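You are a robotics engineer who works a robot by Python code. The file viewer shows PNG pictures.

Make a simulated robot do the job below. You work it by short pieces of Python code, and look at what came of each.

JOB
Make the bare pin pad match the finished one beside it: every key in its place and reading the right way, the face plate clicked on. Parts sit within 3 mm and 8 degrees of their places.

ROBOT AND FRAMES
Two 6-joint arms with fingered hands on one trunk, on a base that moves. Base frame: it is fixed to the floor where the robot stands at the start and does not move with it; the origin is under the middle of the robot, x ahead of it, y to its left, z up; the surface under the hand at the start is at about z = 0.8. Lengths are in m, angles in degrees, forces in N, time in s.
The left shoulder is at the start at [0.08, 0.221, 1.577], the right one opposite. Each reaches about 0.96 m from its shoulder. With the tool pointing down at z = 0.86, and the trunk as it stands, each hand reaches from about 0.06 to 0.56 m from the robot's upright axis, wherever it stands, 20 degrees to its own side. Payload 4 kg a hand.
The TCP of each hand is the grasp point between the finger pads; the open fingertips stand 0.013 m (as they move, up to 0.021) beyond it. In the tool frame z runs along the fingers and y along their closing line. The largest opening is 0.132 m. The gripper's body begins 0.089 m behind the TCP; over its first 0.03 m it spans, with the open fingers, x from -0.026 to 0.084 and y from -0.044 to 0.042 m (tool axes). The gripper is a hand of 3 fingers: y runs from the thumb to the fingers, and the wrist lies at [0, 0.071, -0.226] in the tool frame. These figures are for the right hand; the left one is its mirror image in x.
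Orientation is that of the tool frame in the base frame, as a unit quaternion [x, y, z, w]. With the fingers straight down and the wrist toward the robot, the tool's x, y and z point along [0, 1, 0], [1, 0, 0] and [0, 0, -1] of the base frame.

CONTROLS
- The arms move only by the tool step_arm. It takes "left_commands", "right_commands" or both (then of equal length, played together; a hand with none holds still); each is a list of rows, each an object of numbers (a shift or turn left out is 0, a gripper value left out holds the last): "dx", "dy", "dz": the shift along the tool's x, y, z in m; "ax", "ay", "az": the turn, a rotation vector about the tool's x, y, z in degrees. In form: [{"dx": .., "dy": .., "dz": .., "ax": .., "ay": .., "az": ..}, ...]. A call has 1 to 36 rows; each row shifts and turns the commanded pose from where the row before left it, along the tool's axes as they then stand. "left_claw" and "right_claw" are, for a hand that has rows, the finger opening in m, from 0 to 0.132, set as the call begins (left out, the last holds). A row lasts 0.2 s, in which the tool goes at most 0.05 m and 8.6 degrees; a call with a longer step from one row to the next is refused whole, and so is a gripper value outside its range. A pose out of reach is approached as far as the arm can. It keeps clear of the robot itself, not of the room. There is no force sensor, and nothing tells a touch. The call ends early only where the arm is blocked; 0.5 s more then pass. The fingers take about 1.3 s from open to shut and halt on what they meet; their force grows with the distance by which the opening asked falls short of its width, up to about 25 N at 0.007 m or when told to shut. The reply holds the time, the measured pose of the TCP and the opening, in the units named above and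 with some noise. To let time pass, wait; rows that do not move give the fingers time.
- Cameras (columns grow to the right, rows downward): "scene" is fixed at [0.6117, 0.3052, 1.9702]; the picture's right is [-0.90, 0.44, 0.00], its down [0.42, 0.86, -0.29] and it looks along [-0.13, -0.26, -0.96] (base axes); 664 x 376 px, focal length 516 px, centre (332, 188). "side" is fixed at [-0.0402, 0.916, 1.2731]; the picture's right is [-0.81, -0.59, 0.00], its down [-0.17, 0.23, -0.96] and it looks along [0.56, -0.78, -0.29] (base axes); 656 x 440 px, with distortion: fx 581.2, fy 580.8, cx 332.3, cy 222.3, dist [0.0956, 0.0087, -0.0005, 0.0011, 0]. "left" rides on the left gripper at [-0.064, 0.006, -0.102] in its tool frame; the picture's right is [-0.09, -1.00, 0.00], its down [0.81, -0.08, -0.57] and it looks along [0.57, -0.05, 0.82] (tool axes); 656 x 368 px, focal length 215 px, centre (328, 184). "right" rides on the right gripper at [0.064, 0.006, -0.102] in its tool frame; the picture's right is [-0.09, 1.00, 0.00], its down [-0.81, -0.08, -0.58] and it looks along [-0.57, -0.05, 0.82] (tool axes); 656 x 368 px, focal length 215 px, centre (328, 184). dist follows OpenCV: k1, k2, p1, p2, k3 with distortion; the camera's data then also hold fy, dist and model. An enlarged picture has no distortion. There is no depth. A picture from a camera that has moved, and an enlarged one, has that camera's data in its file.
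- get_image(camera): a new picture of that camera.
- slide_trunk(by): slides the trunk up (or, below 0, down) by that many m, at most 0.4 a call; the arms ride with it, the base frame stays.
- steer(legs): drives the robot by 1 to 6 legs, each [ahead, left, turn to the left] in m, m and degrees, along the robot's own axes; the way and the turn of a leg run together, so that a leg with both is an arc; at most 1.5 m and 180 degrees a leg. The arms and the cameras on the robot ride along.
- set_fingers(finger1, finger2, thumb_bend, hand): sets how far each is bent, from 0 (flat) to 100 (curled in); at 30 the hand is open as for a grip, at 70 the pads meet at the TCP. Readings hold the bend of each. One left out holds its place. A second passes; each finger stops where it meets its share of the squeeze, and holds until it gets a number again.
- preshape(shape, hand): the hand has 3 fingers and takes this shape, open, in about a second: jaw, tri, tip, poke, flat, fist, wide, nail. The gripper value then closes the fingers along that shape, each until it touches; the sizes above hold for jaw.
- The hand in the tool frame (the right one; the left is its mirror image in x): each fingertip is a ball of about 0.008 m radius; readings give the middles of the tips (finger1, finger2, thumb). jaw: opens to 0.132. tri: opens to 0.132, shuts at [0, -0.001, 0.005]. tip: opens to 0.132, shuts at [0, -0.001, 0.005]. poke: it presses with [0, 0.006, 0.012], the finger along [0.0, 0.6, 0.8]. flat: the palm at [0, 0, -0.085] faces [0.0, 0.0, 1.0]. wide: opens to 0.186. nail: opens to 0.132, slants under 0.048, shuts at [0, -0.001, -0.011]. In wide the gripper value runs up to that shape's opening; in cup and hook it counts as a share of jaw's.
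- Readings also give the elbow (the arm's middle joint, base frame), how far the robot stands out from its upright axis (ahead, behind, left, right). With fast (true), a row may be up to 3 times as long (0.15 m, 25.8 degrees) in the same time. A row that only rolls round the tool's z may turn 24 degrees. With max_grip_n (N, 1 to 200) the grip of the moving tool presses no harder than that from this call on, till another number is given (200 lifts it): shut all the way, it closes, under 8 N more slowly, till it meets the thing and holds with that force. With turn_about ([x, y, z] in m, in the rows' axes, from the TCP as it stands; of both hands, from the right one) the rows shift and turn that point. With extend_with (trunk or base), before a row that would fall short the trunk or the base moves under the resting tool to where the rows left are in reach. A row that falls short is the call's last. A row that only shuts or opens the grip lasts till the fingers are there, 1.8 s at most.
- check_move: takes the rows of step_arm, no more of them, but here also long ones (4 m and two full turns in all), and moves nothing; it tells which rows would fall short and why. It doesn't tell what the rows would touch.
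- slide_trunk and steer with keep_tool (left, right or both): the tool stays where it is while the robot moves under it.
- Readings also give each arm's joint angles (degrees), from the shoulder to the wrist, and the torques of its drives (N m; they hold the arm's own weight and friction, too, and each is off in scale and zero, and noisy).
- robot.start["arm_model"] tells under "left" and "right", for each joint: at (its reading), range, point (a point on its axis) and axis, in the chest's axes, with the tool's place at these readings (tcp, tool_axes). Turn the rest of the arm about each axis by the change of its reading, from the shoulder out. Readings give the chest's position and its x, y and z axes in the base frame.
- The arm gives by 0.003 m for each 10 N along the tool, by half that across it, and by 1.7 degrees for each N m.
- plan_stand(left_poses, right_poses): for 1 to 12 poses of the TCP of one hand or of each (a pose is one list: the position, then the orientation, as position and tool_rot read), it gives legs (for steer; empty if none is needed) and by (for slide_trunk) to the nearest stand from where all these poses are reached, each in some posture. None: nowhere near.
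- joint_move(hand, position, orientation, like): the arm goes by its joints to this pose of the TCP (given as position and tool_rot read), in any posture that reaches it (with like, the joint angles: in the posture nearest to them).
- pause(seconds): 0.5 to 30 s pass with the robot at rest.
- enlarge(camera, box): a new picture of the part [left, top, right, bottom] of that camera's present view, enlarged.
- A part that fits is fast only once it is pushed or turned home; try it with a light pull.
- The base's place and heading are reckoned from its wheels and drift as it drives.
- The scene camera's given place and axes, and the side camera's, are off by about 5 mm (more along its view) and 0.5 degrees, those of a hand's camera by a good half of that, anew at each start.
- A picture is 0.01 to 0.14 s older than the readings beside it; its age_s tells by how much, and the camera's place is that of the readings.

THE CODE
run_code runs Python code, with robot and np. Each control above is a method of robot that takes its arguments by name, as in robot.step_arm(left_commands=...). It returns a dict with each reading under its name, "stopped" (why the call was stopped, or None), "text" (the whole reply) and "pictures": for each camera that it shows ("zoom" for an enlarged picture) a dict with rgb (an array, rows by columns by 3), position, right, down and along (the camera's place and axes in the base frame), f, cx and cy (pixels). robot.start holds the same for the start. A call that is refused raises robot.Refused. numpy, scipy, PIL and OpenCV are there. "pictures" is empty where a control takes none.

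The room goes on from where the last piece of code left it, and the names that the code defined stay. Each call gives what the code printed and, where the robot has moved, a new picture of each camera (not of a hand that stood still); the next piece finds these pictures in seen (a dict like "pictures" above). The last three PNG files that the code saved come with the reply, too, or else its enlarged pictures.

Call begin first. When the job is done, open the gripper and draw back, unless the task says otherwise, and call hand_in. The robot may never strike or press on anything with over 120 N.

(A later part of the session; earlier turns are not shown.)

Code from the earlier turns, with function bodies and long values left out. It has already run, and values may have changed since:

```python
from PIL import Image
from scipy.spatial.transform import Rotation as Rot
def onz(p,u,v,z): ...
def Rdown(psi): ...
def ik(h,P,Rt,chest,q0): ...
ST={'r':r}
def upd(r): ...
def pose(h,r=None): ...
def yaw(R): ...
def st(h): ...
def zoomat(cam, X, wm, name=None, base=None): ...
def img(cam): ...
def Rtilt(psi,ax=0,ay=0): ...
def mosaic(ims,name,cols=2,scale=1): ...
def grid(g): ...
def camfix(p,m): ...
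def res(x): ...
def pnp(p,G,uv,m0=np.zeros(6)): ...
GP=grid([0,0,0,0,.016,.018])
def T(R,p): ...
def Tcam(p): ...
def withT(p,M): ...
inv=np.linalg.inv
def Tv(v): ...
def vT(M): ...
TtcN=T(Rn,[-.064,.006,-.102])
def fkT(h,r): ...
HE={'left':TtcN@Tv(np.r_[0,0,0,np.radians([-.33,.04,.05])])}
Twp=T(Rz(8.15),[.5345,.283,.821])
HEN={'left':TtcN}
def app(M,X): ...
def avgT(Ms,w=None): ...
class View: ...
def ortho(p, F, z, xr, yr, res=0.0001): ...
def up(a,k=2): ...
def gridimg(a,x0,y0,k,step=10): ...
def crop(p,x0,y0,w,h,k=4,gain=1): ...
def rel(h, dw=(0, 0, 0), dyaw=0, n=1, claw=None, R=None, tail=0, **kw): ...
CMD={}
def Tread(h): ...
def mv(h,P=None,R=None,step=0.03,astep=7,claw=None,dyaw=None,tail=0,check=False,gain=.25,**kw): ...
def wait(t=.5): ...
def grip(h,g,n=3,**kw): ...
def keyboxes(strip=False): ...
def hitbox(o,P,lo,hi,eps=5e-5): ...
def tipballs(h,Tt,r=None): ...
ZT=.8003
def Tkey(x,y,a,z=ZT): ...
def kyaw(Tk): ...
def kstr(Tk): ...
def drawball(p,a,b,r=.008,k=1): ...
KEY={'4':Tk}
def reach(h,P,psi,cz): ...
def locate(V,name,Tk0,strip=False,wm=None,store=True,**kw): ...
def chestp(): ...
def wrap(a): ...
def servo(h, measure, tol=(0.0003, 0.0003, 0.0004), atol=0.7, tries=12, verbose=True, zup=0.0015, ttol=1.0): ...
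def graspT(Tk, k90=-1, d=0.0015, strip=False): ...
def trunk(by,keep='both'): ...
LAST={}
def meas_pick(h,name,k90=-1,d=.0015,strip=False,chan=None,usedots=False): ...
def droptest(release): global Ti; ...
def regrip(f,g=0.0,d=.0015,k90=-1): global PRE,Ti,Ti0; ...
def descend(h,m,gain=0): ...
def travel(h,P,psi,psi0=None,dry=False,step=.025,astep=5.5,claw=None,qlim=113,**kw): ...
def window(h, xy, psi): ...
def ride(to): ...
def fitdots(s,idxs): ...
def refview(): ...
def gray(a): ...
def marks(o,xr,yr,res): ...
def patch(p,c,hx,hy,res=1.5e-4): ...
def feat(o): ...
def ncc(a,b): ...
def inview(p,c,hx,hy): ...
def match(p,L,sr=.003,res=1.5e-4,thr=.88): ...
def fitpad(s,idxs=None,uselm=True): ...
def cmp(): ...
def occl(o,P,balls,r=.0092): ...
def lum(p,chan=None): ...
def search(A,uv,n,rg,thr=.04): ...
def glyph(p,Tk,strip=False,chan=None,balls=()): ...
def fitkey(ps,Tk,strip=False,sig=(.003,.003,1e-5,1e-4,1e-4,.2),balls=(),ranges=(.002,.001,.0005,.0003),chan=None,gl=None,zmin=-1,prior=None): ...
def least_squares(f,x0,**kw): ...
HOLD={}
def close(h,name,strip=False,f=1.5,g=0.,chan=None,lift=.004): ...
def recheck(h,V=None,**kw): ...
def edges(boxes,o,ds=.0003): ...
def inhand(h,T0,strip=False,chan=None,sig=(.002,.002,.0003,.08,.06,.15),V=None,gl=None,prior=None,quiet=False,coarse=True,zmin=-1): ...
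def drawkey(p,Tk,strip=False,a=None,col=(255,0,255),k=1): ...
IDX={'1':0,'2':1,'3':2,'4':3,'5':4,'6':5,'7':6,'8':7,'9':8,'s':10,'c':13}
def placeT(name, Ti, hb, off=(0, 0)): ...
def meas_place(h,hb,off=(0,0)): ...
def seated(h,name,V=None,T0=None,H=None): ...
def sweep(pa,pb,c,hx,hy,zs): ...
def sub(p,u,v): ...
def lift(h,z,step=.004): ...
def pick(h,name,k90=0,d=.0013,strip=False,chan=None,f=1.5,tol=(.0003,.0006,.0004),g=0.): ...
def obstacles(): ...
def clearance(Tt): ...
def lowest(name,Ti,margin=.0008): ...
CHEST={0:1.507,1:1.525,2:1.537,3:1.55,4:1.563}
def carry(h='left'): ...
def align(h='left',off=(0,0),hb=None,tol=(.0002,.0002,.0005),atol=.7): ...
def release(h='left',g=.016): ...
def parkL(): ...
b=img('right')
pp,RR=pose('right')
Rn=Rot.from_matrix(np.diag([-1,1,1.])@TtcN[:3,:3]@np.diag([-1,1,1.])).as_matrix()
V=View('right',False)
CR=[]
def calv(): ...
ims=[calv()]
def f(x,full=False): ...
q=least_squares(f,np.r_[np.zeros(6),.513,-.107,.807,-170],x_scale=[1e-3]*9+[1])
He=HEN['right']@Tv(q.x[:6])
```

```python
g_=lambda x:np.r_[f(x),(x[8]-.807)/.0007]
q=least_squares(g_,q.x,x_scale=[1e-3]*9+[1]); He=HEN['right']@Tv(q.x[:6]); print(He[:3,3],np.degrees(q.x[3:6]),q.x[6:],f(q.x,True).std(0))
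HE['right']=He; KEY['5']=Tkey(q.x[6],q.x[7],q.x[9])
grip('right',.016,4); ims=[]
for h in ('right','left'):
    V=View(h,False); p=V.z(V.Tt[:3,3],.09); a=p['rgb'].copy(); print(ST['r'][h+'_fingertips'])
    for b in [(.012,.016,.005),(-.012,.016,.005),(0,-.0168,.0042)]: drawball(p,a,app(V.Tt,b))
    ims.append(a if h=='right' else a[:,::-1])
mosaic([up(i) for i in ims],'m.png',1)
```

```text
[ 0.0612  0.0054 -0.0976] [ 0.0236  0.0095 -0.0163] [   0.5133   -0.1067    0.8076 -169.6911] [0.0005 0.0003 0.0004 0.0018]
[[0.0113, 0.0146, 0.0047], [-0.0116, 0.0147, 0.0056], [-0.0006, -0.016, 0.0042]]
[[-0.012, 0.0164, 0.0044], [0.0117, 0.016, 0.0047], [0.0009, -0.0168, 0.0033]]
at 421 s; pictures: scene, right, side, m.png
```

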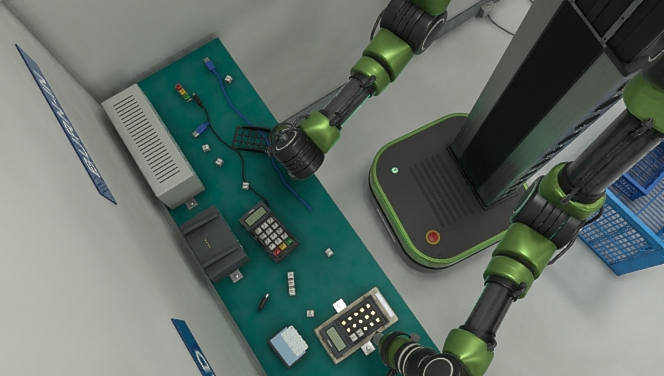

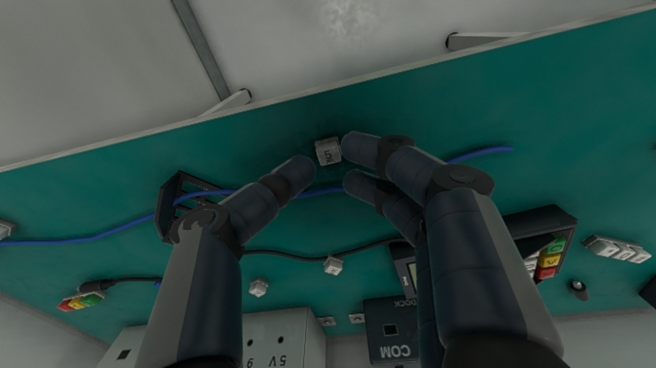

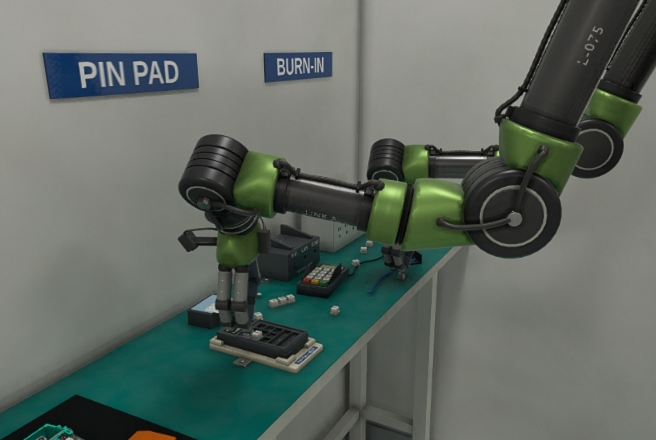

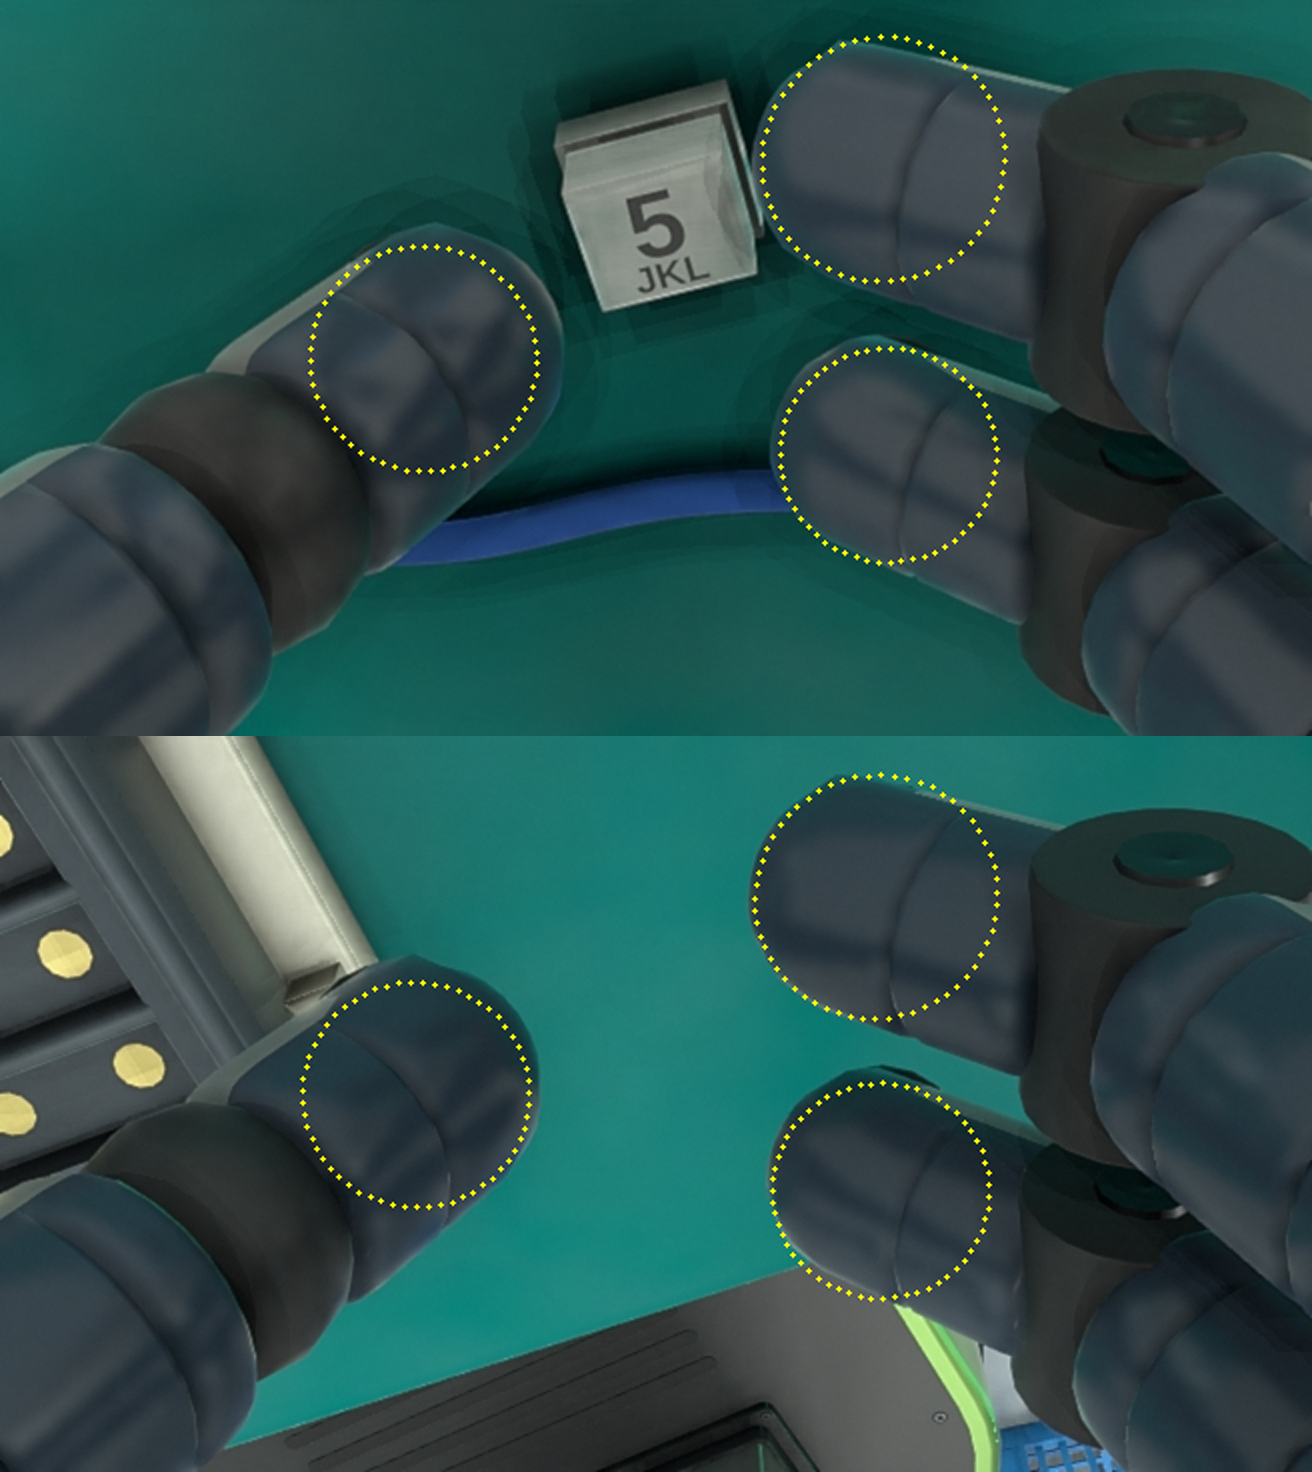

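```python
lift('right',.88,.02); travel('right',[.64,-.19,.885],98,claw=.09); wait()
V=View('right',False); ims=[]; VS1=V
ZS={}
for n,X in {'8':[.633,-.111,.807],'7':[.668,-.195,.807],'9':[.682,-.242,.807]}.items():
    p=V.z(X,.06); ZS[n]=p; ims.append(ortho(p,T(np.eye(3),X),.0056,(-.02,.02),(-.02,.02),1e-4))
travel('right',[.59,-.215,.885],120); wait(); V=View('right',False); PLa=V.z([.575,-.212,.805],.2)
travel('right',[.61,-.385,.885],98); wait()
V=View('right',False)
for n,X in {'3':[.563,-.389,.807],'c':[.671,-.388,.807]}.items():
    p=V.z(X,.06 if n=='3' else .12); ZS[n]=p; ims.append(ortho(p,T(np.eye(3),X),.0056,*([(-.02,.02),(-.02,.02),1e-4] if n=='3' else [(-.04,.04),(-.04,.04),2e-4])))
mosaic(ims,'m.png',3); Image.fromarray(up(np.clip(PLa['rgb']*1.6,0,255))).save('z0.png')
```

```text
at 430 s; pictures: scene, right, side, m.png, z0.png
```

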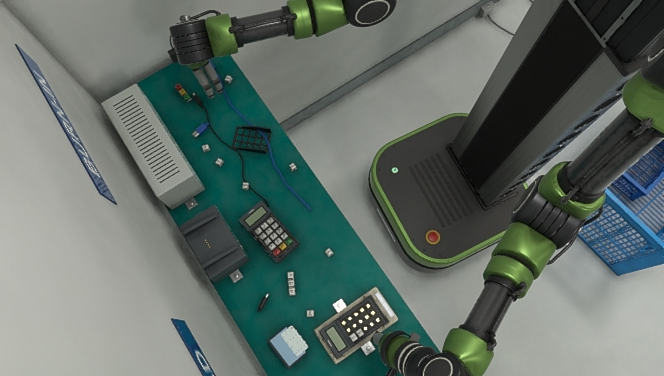

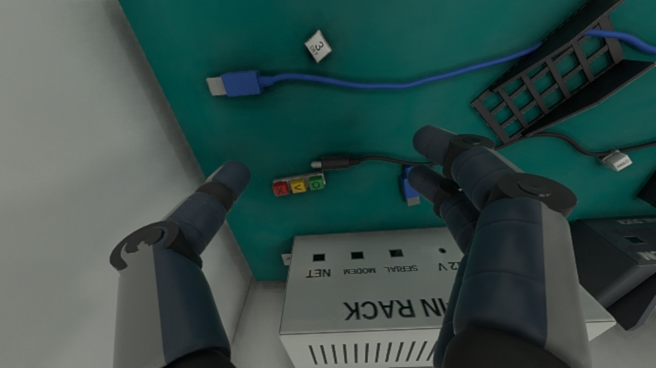

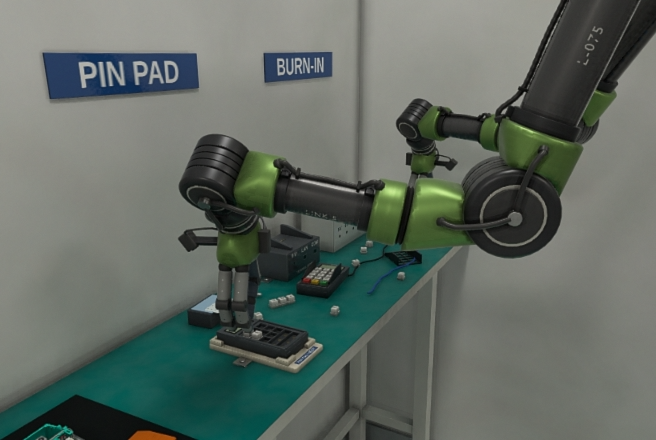

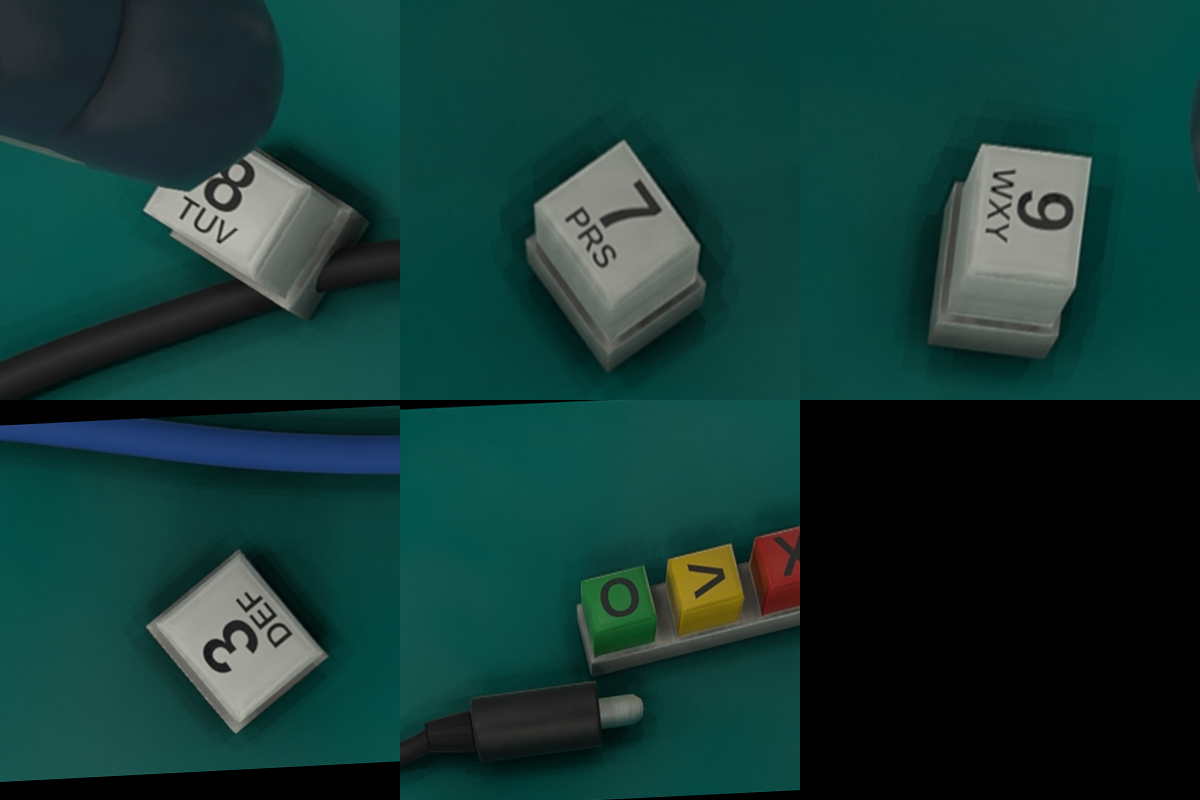

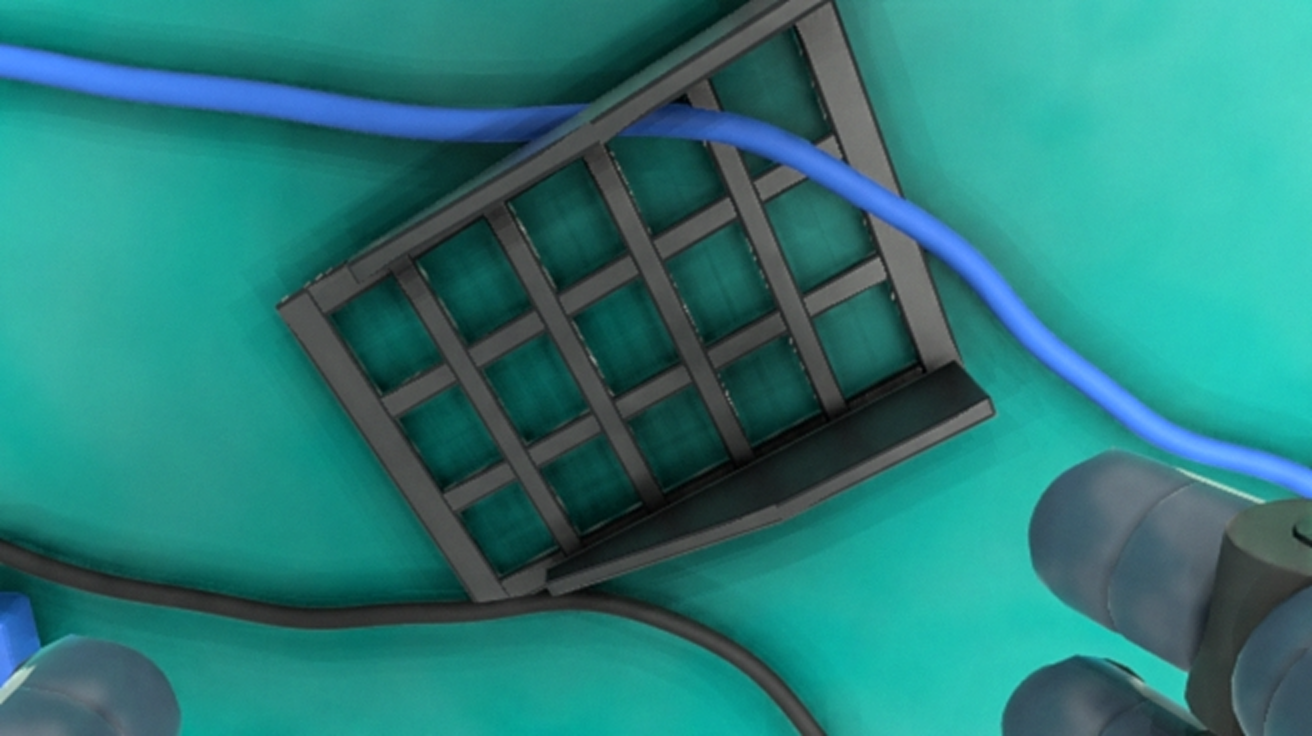

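```python
def chanC(a): return np.maximum(a[...,0],1.2*(a[...,1]-a[...,2])+10)
ims=[]
for n,T0 in {'8':Tkey(.632,-.114,-32),'7':Tkey(.6655,-.1965,-55),'9':Tkey(.6805,-.2445,-97),'3':Tkey(.559,-.3925,130)}.items():
    Tk,e=fitkey(ZS[n],T0); KEY[n]=Tk; print(n,kstr(Tk),e); ims.append(drawkey(ZS[n],Tk))
Tk,a=locate(V,'c',Tkey(.673,-.409,-166),True,chan=chanC); ims.append(a)
def hover(h,name,k90=0,z=.86,claw=.021,psi=None,strip=False):
    G=graspT(KEY[name],k90); travel(h,np.r_[G[:2,3],z],yaw(G[:3,:3]) if psi is None else psi,claw=claw); lift(h,.829,.012); wait()
hover('right','3'); a=pick('right','3',d=.0025,tol=(.0005,.0008,.0007),f=2); ims.append(a)
mosaic(ims,'m.png',3,.7)
```

```text
8 [ 633.2  -113.64  800.3 ] yaw -32.3 tilt [-0.  0.] (0.019, 143, 205)
7 [ 665.64 -196.68  800.3 ] yaw -54.1 tilt [ 0. -0.] (0.052, 219, 221)
9 [ 680.56 -244.88  800.3 ] yaw -96.7 tilt [ 0. -0.] (0.055, 222, 223)
3 [ 559.25 -392.92  800.3 ] yaw 129.8 tilt [ 0. -0.] (0.02, 227, 227)
c [ 675.55 -409.2   800.3 ] yaw -166.0 tilt [-0.  0.] (0.019, 301, 303)
pre: top [-0.48  1.2   1.86]
[[0.0121, 0.0101, 0.0049], [-0.0115, 0.0099, 0.0053], [-0.0004, -0.0143, 0.004]]
in hand: top [-0.12  0.    1.79] bot [-0.09 -0.47 14.09] yaw -2.5 tilt [-0.1  2.2] (0.007, 215, 231) gap 0.0078
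at 459 s; pictures: scene, right, side, m.png
```

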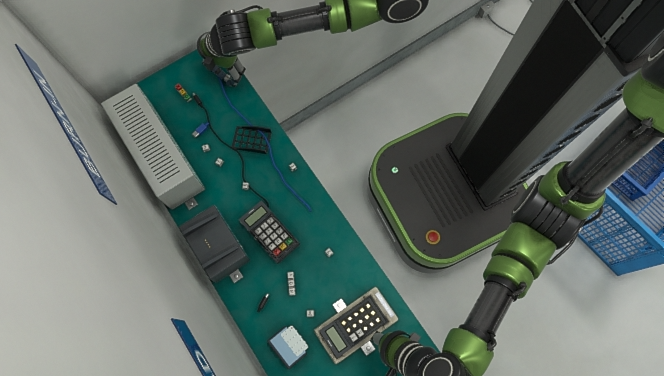

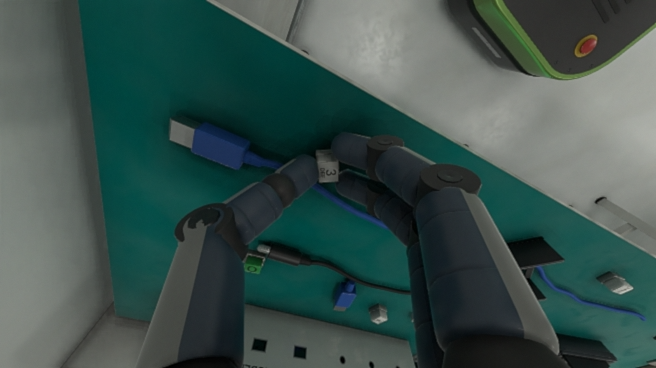

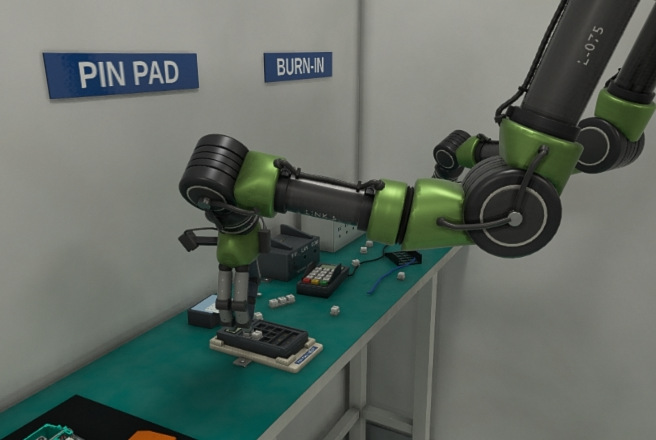

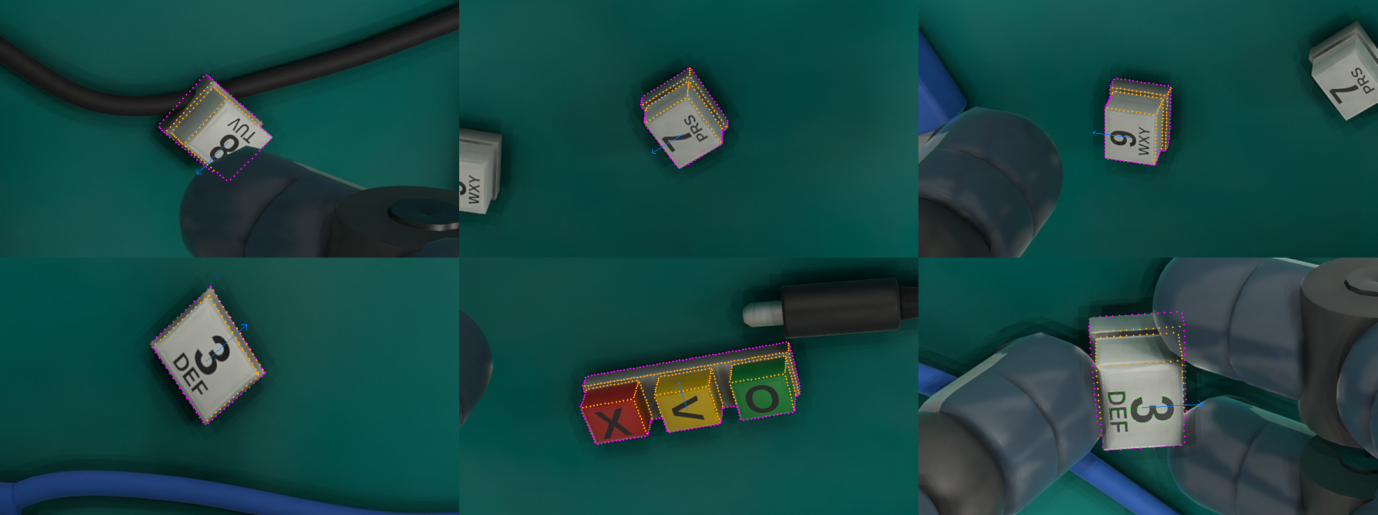

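```python
def putdown(h,xy,psi,zc=.875,g=.021):
    H=HOLD[h]; n=H['name']; lift(h,zc,.012)
    travel(h,np.r_[xy,zc],psi); wait(); Ti,a=recheck(h)
    zt=ZT+Ti[2,3]+.0008
    lift(h,zt+.006,.012); wait(); V=View(h,False); mv(h,CMD[h][:3,3]+[0,0,zt-V.Tt[2,3]],step=.002,gain=0); wait()
    V=View(h,False); Tk=V.Tt@Ti; print('bottom at',Tk[2,3])
    grip(h,g,3); wait(); lift(h,.84,.006); wait()
    V=View(h,False); Tk,b=locate(V,n,Tkey(*Tk[:2,3],kyaw(Tk)),H['strip'],chan=H['chan'],ranges=(.003,.002,.001,.0005,.0003)); lift(h,zc,.02); return b
b3=putdown('right',[.565,.165],115)
travel('right',[.56,-.05,.88],120)
hover('right','7',2,z=.875); a=pick('right','7',k90=2,d=.0025,tol=(.0005,.0008,.0007),f=2)
mosaic([b3,a],'m.png')
```

```text
Traceback (most recent call last):
  File "code59", line 10, in <module>
    b3=putdown('right',[.565,.165],115)
  File "code59", line 4, in putdown
    travel(h,np.r_[xy,zc],psi); wait(); Ti,a=recheck(h)
    ~~~~~~^^^^^^^^^^^^^^^^^^^^
  File "code34", line 18, in travel
    if tl[-1]>2.5 or tl[0]>2.5: raise Exception('ends need lean %s'%tl)
                                ^^^^^^^^^^^^^^^^^^^^^^^^^^^^^^^^^^^^^^^
Exception: ends need lean [0. 0. 0. 0. 0. 0. 0. 0. 0. 0. 0. 0. 0. 0. 0. 0. 0. 0. 0. 0. 0. 0. 3. 6.]
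at 461 s; pictures: scene, right, side
```

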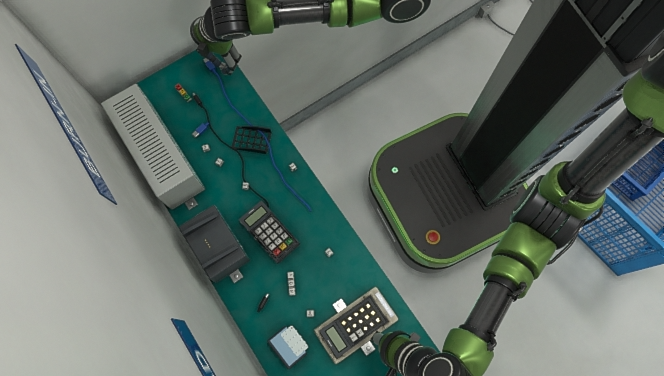

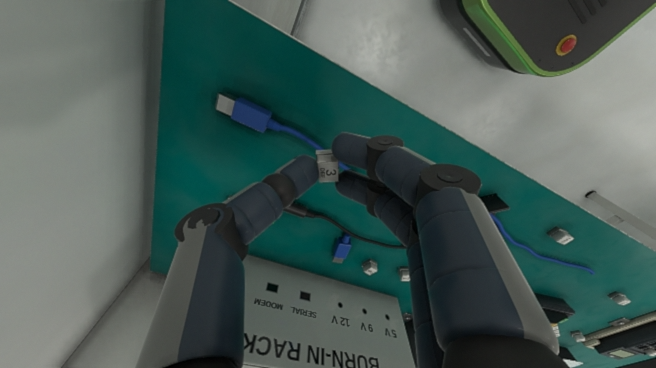

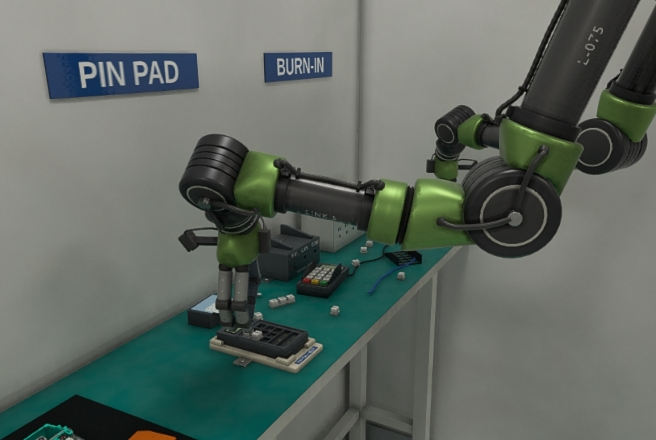

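```python
def window(h,xy,psi):
    ok=[]; s=1 if h=='left' else -1; sh=np.array([.08,.22*s]); az=np.degrees(np.arctan2(*(np.array(xy)-sh)[::-1])); pr=psi-az
    q=[s*az,30,0,50,s*40*np.sin(np.radians(pr)),-100,s*pr*.9]
    for dz in np.arange(.50,.80,.01):
        q2,e=ik(h,np.r_[xy,0],Rdown(psi),np.r_[chestp()[:2],dz],q)
        if e<.002 and abs(q2[5])<113.5 and q2[3]>22 and abs(q2[6])<169: ok.append(round(float(dz),2))
    return (min(ok),max(ok)) if ok else None
for xy in ([.535,.05],[.53,-.02],[.51,.175],[.565,.165]):
    print(xy,'R',[(ps,window('right',xy,ps)) for ps in (100,120,140)],'L',[(ps,window('left',xy,ps)) for ps in (100,-80,-60)])
for n,ps in (('7',126),('9',83),('8',148),('c',-166),('c',104)): print(n,window('right',KEY[n][:2,3],ps))
print(window('left',KEY['5'][:2,3],-170),window('left',KEY['2'][:2,3],-166))
```

```text
[0.535, 0.05] R [(100, (0.53, 0.67)), (120, (0.5, 0.7)), (140, (0.5, 0.72))] L [(100, (0.5, 0.78)), (-80, (0.59, 0.71)), (-60, (0.63, 0.69))]
[0.53, -0.02] R [(100, (0.53, 0.72)), (120, (0.5, 0.74)), (140, (0.5, 0.77))] L [(100, (0.5, 0.76)), (-80, (0.6, 0.67)), (-60, (0.62, 0.65))]
[0.51, 0.175] R [(100, (0.51, 0.57)), (120, (0.5, 0.61)), (140, (0.5, 0.64))] L [(100, (0.5, 0.8)), (-80, (0.57, 0.77)), (-60, (0.64, 0.76))]
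[0.565, 0.165] R [(100, (0.5, 0.51)), (120, (0.5, 0.55)), (140, (0.5, 0.6))] L [(100, (0.5, 0.76)), (-80, (0.54, 0.72)), (-60, (0.61, 0.7))]
7 (0.5, 0.68)
9 (0.5, 0.6)
8 (0.5, 0.72)
c (0.5, 0.66)
c (0.5, 0.63)
(0.5, 0.74) (0.5, 0.8)
at 461 s; pictures: none, as the robot has not moved
```

```python
b3=putdown('right',[.535,.05],115)
hover('right','7',2,z=.875); a=pick('right','7',k90=2,d=.0025,tol=(.0005,.0008,.0007),f=2)
mosaic([b3,a],'m.png')
```

```text
in hand: top [-0.27  0.08  1.93] bot [-0.22 -0.68 14.2 ] yaw -3.4 tilt [-0.2  3.5] (0.014, 234, 250) gap 0.0078
bottom at 0.799579848774827
3 [535.35  49.53 800.3 ] yaw 111.8 tilt [-0. -0.] (0.026, 178, 201)
pre: top [-0.4   1.39  2.68]
[[0.0116, 0.0106, 0.0055], [-0.0119, 0.0128, 0.0049], [-0.0005, -0.0118, 0.0042]]
in hand: top [-0.18  1.4   2.68] bot [-0.17  1.24 14.97] yaw 176.4 tilt [-0.   0.8] (0.007, 203, 215) gap 0.007
at 489 s; pictures: scene, right, side, m.png
```

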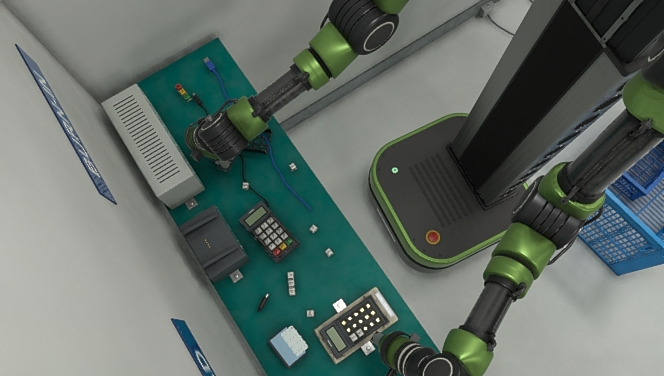

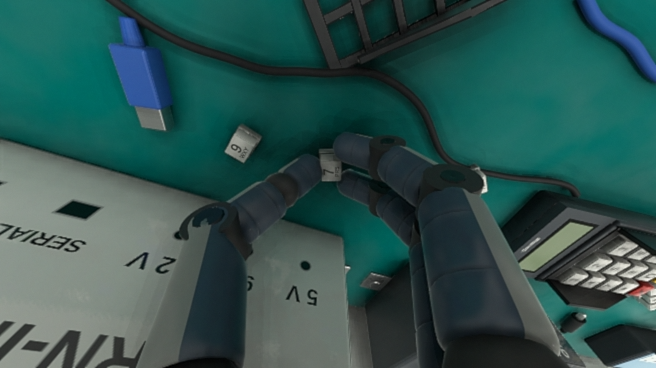

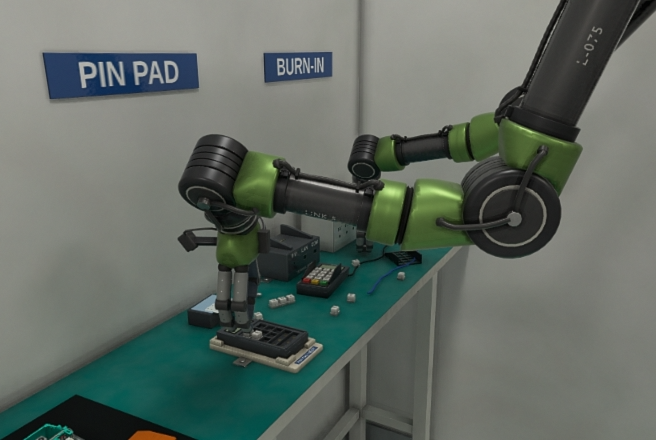

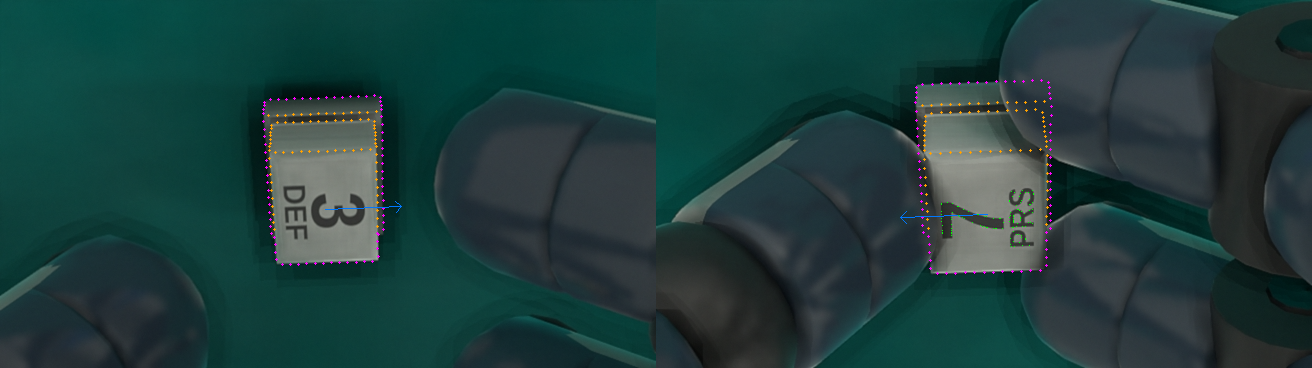

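```python
S=seen['scene']; a_=S['rgb'].astype(int); msk=(a_[...,2]>a_[...,1]+30)&(a_[...,2]>a_[...,0]+50); vs,us=np.nonzero(msk[170:220,270:330])
print(np.round([onz(S,u+270.5,v+170.5,.803)[:2] for u,v in list(zip(us,vs))[::8]],3).tolist())
b7=putdown('right',[.565,-.035],115) if False else None
```

```text
[]
at 489 s; pictures: none, as the robot has not moved
```

```python
p,_=zoomat('scene',[.56,0,.8],.5)
xr,yr=(.44,.70),(-.18,.22)
Image.fromarray(marks(ortho(p,T(np.eye(3),[0,.005,0]),.803,xr,yr,3.3e-4),xr,yr,3.3e-4)).save('z0.png')
```

```text
at 489 s; pictures: z0.png
```

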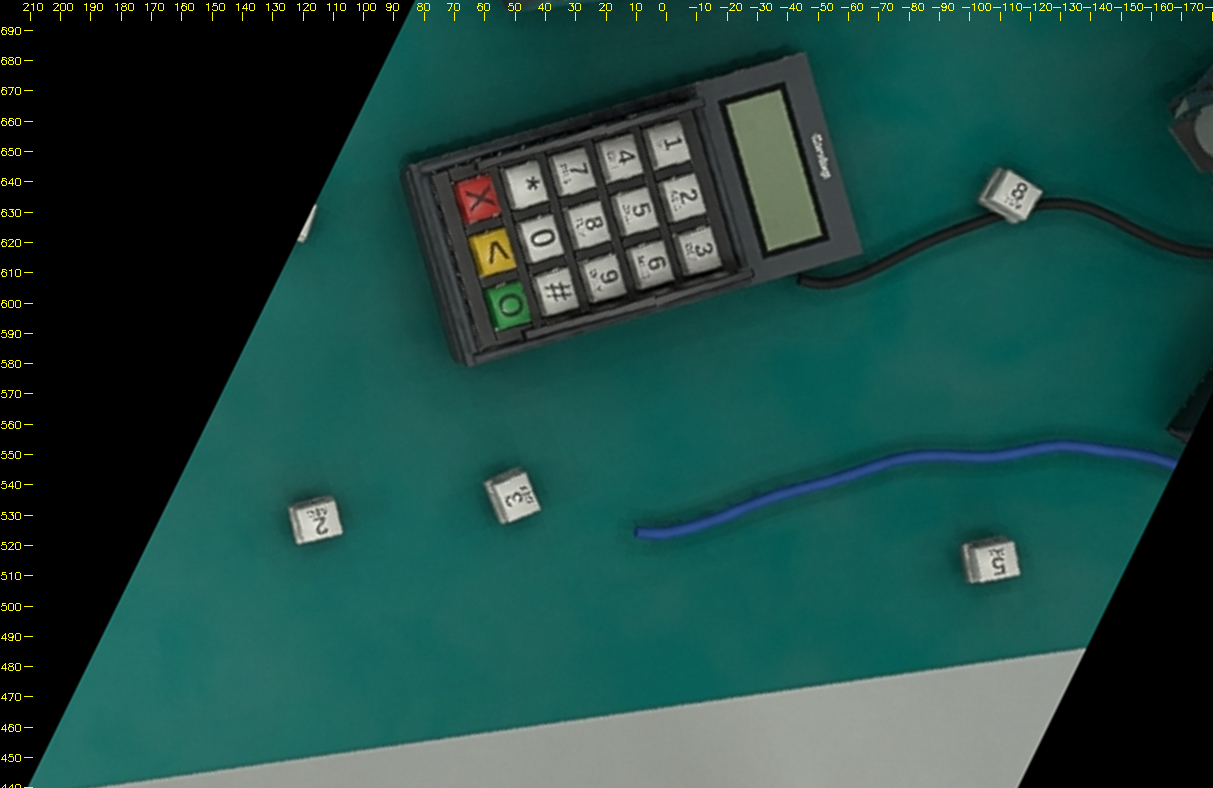

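```python
b7=putdown('right',[.503,-.025],98)
def parkR(): travel('right',[.56,-.30,chestp()[2]-.52],110)
parkR()
hover('left','3',z=.875); a=pick('left','3'); lift('left',.835); wait(); Ti,b=recheck('left'); HOLD['left']['Ti']=Ti
mosaic([b7,a,b],'m.png')
```

```text
in hand: top [-0.31  1.52  2.77] bot [-0.25  1.06 15.06] yaw 175.1 tilt [-0.3  2.1] (0.013, 230, 238) gap 0.007
bottom at 0.8011206962054169
7 [503.15 -22.29 800.3 ] yaw -88.8 tilt [0. 0.] (0.044, 229, 233)
pre: top [0.02 1.38 3.25]
[[-0.0128, 0.0097, 0.0064], [0.0109, 0.0109, 0.0064], [0.0, -0.0132, 0.0035]]
in hand: top [ 0.13 -0.05  3.2 ] bot [ 0.21 -0.51 15.5 ] yaw -2.0 tilt [-0.4  2.1] (0.007, 210, 215) gap 0.0065
in hand: top [ 0.12 -0.05  3.18] bot [ 0.17 -0.5  15.47] yaw -2.1 tilt [-0.3  2.1] (0.01, 208, 214) gap 0.0065
at 519 s; pictures: scene, right, left, side, m.png
```

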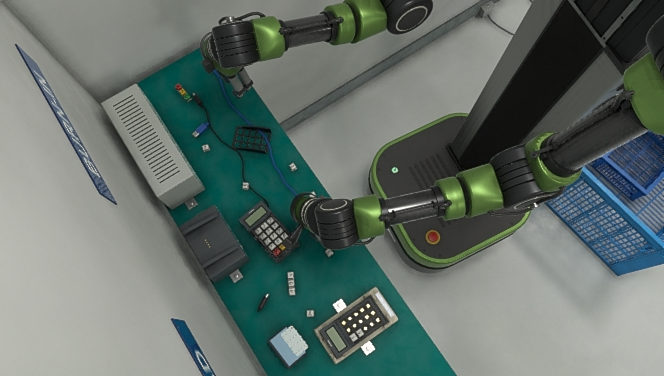

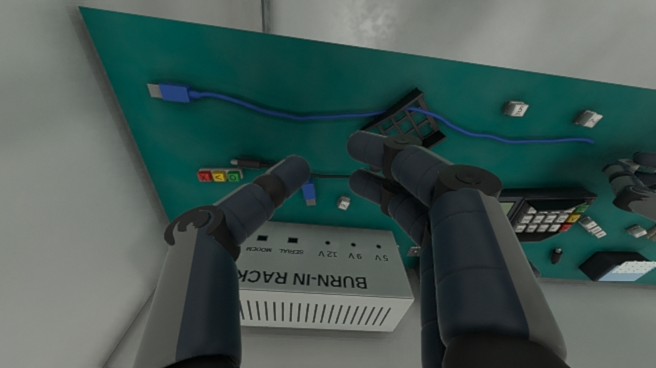

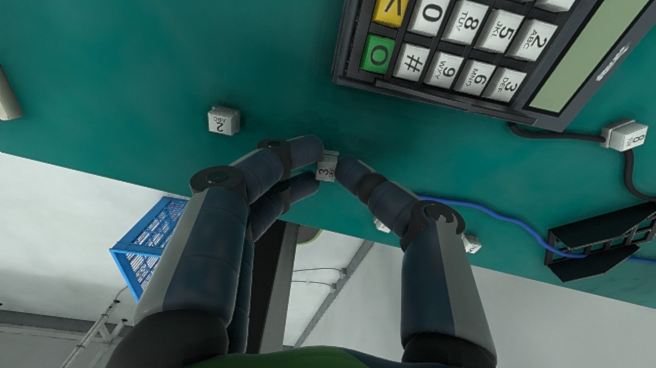

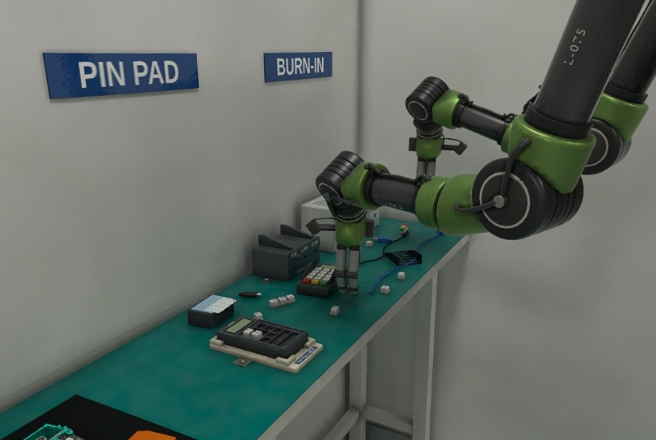

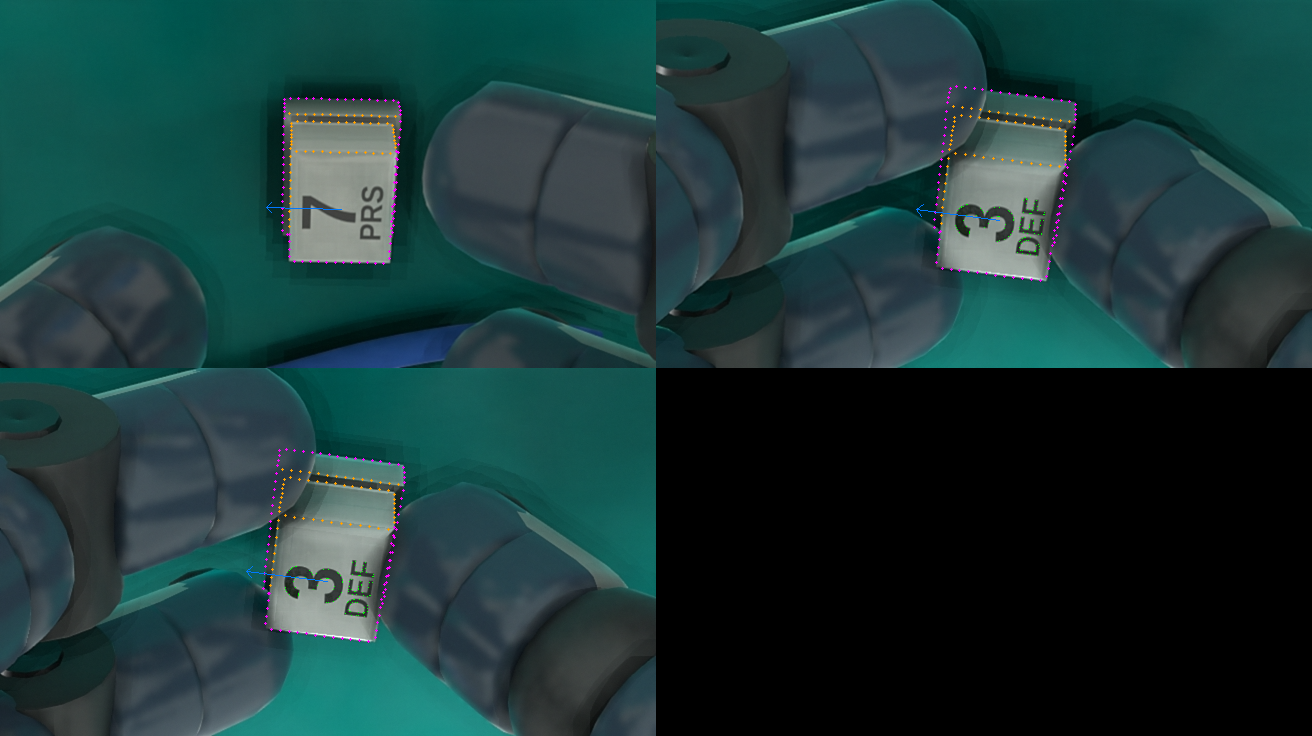

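```python
def carry(h='left'):
    H=HOLD[h]; G=placeT(H['name'],H['Ti'],.0185); cz=CHEST[IDX[H['name']]//3]
    by=cz-chestp()[2]; z=G[2,3]
    if by>0: ride(cz)
    if CMD[h][2,3]<z+max(0,-by): lift(h,z+max(0,-by),.01)
    if by<0: ride(cz)
    ps=yaw(CMD[h][:3,:3]); pg=yaw(G[:3,:3])
    if abs(ps-pg)>65: travel(h,G[:3,3]+[0,0,.003],pg+60*np.sign(ps-pg))
    travel(h,G[:3,3],pg); wait()
carry(); ok,a,b=align(off=(-.0001,.0002)); mosaic([a,b],'m.png')
```

```text
in hand: top [0.05 0.09 3.23] bot [ 0.12 -0.46 15.52] yaw -1.8 tilt [-0.3  2.6] (0.006, 195, 216) gap 0.0065
hb 0.0077
aligned True
in hand: top [0.81 0.07 3.19] bot [ 0.46 -0.8  15.45] yaw -0.4 tilt [1.6 4.1] (0.022, 98, 217) gap 0.0073
(3, 4) 0.143 key off its well [-0.32  0.48  7.42] yaw 1.6 tilt [3.8 1.9]
at 563 s; pictures: scene, right, left, side, m.png
```

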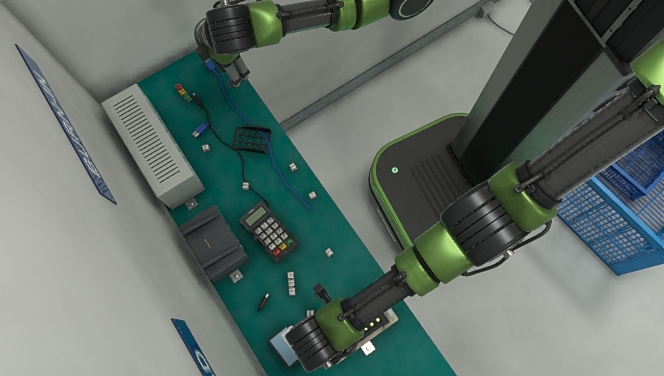

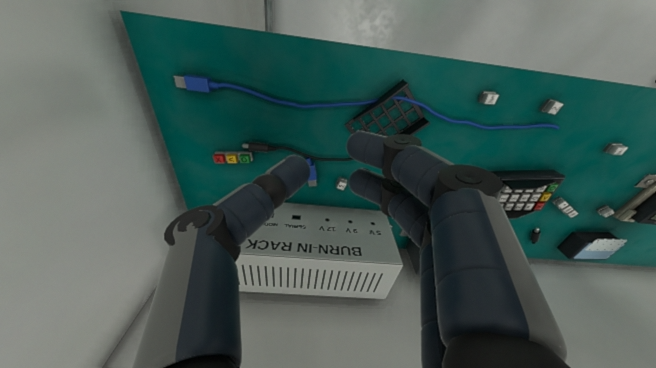

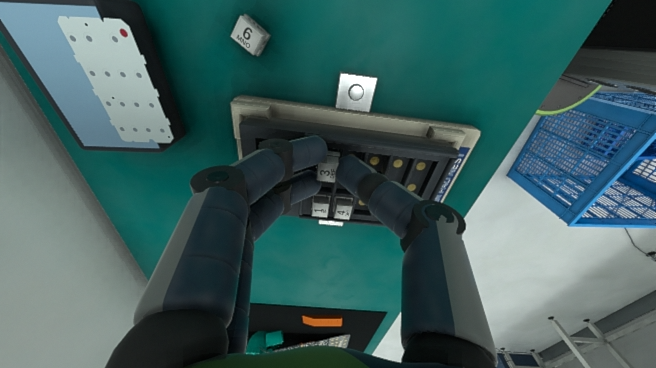

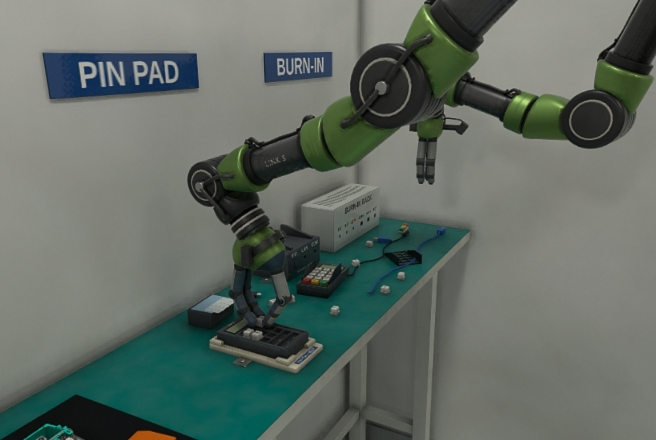

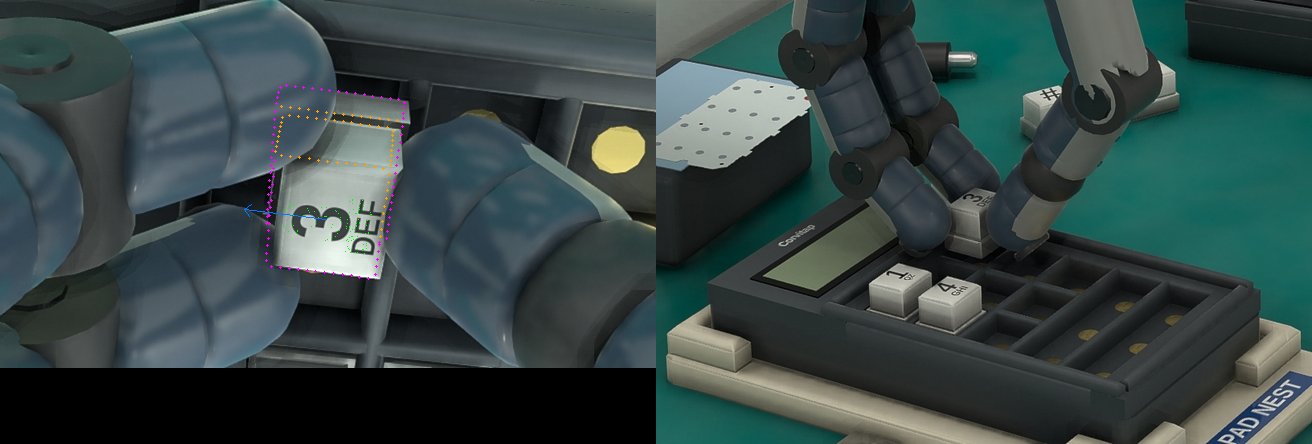

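```python
def align2(h='left',off=(0,0),hb=None,tol=(.0002,.0002,.0005),atol=.7,first=True,margin=.0012):
    H=HOLD[h]
    for it in range(4):
        V=View(h); Ti,a0=recheck(h,V)
        e=LAST['e']
        if e[1]>.8*e[2] and e[0]<.03:
            dT=np.linalg.norm(app(Ti,[0,0,.004])-app(H['Ti'],[0,0,.004])); da=np.degrees(np.linalg.norm(vT(inv(H['Ti'])@Ti)[3:]))
            H['Ti']=avgT([H['Ti'],Ti]) if dT<.00025 and da<1.5 else Ti
        else: print('weak fit'); dT=0
        if it>0 and dT<.00025: break
        hb_=hb or lowest(H['name'],H['Ti'],margin); print('hb',round(hb_,4))
        if it==0 and first: descend(h,meas_place(h,hb_+.002,off))
        ok=servo(h,meas_place(h,hb_,off),tol=tol,atol=atol,tries=40,verbose=False); print('aligned',ok)
    Tk=inv(Twp)@V.Tt@Ti; Tk[:3,3]-=GP[IDX[H['name']]]; print(V.n,V.err,'key off its well',kstr(Tk),'at 3mm',np.round(app(Tk,[0,0,.003])*1000,2),ST['r'][h+'_fingertips'])
    ps,_=zoomat('side',app(Twp,GP[IDX[H['name']]]+[0,0,.012]),.08)
    mosaic([a0,ps['rgb']],'m.png'); return ok
lift('left',CMD['left'][2,3]+.001); wait()
align2(off=(-.0001,.0002),hb=.0086,first=False)
```

```text
in hand: top [ 0.68 -0.72  3.09] bot [ 0.4  -0.81 15.39] yaw -2.8 tilt [1.3 0.4] (0.01, 180, 189) gap 0.0073
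hb 0.0086
Traceback (most recent call last):
  File "code66", line 19, in <module>
    align2(off=(-.0001,.0002),hb=.0086,first=False)
    ~~~~~~^^^^^^^^^^^^^^^^^^^^^^^^^^^^^^^^^^^^^^^^^
  File "code66", line 14, in align2
    ok=servo(h,meas_place(h,hb_,off),tol=tol,atol=atol,tries=40,verbose=False); print('aligned',ok)
  File "code24", line 35, in servo
    Ta,Tg=measure(); e=Ta[:3,3]-Tg[:3,3]; ea=Rot.from_matrix(Ta[:3,:3]@Tg[:3,:3].T).as_rotvec()
          ~~~~~~~^^
  File "code44", line 9, in m
    if sum(V.n)<5 or V.err>.25: raise Exception('pad fit %s %s'%(V.n,V.err))
                                ^^^^^^^^^^^^^^^^^^^^^^^^^^^^^^^^^^^^^^^^^^^^
Exception: pad fit (3, 4) 0.268
at 566 s; pictures: scene, side, 1433_zoom.png, 1435_zoom.png, 1439_zoom.png
```

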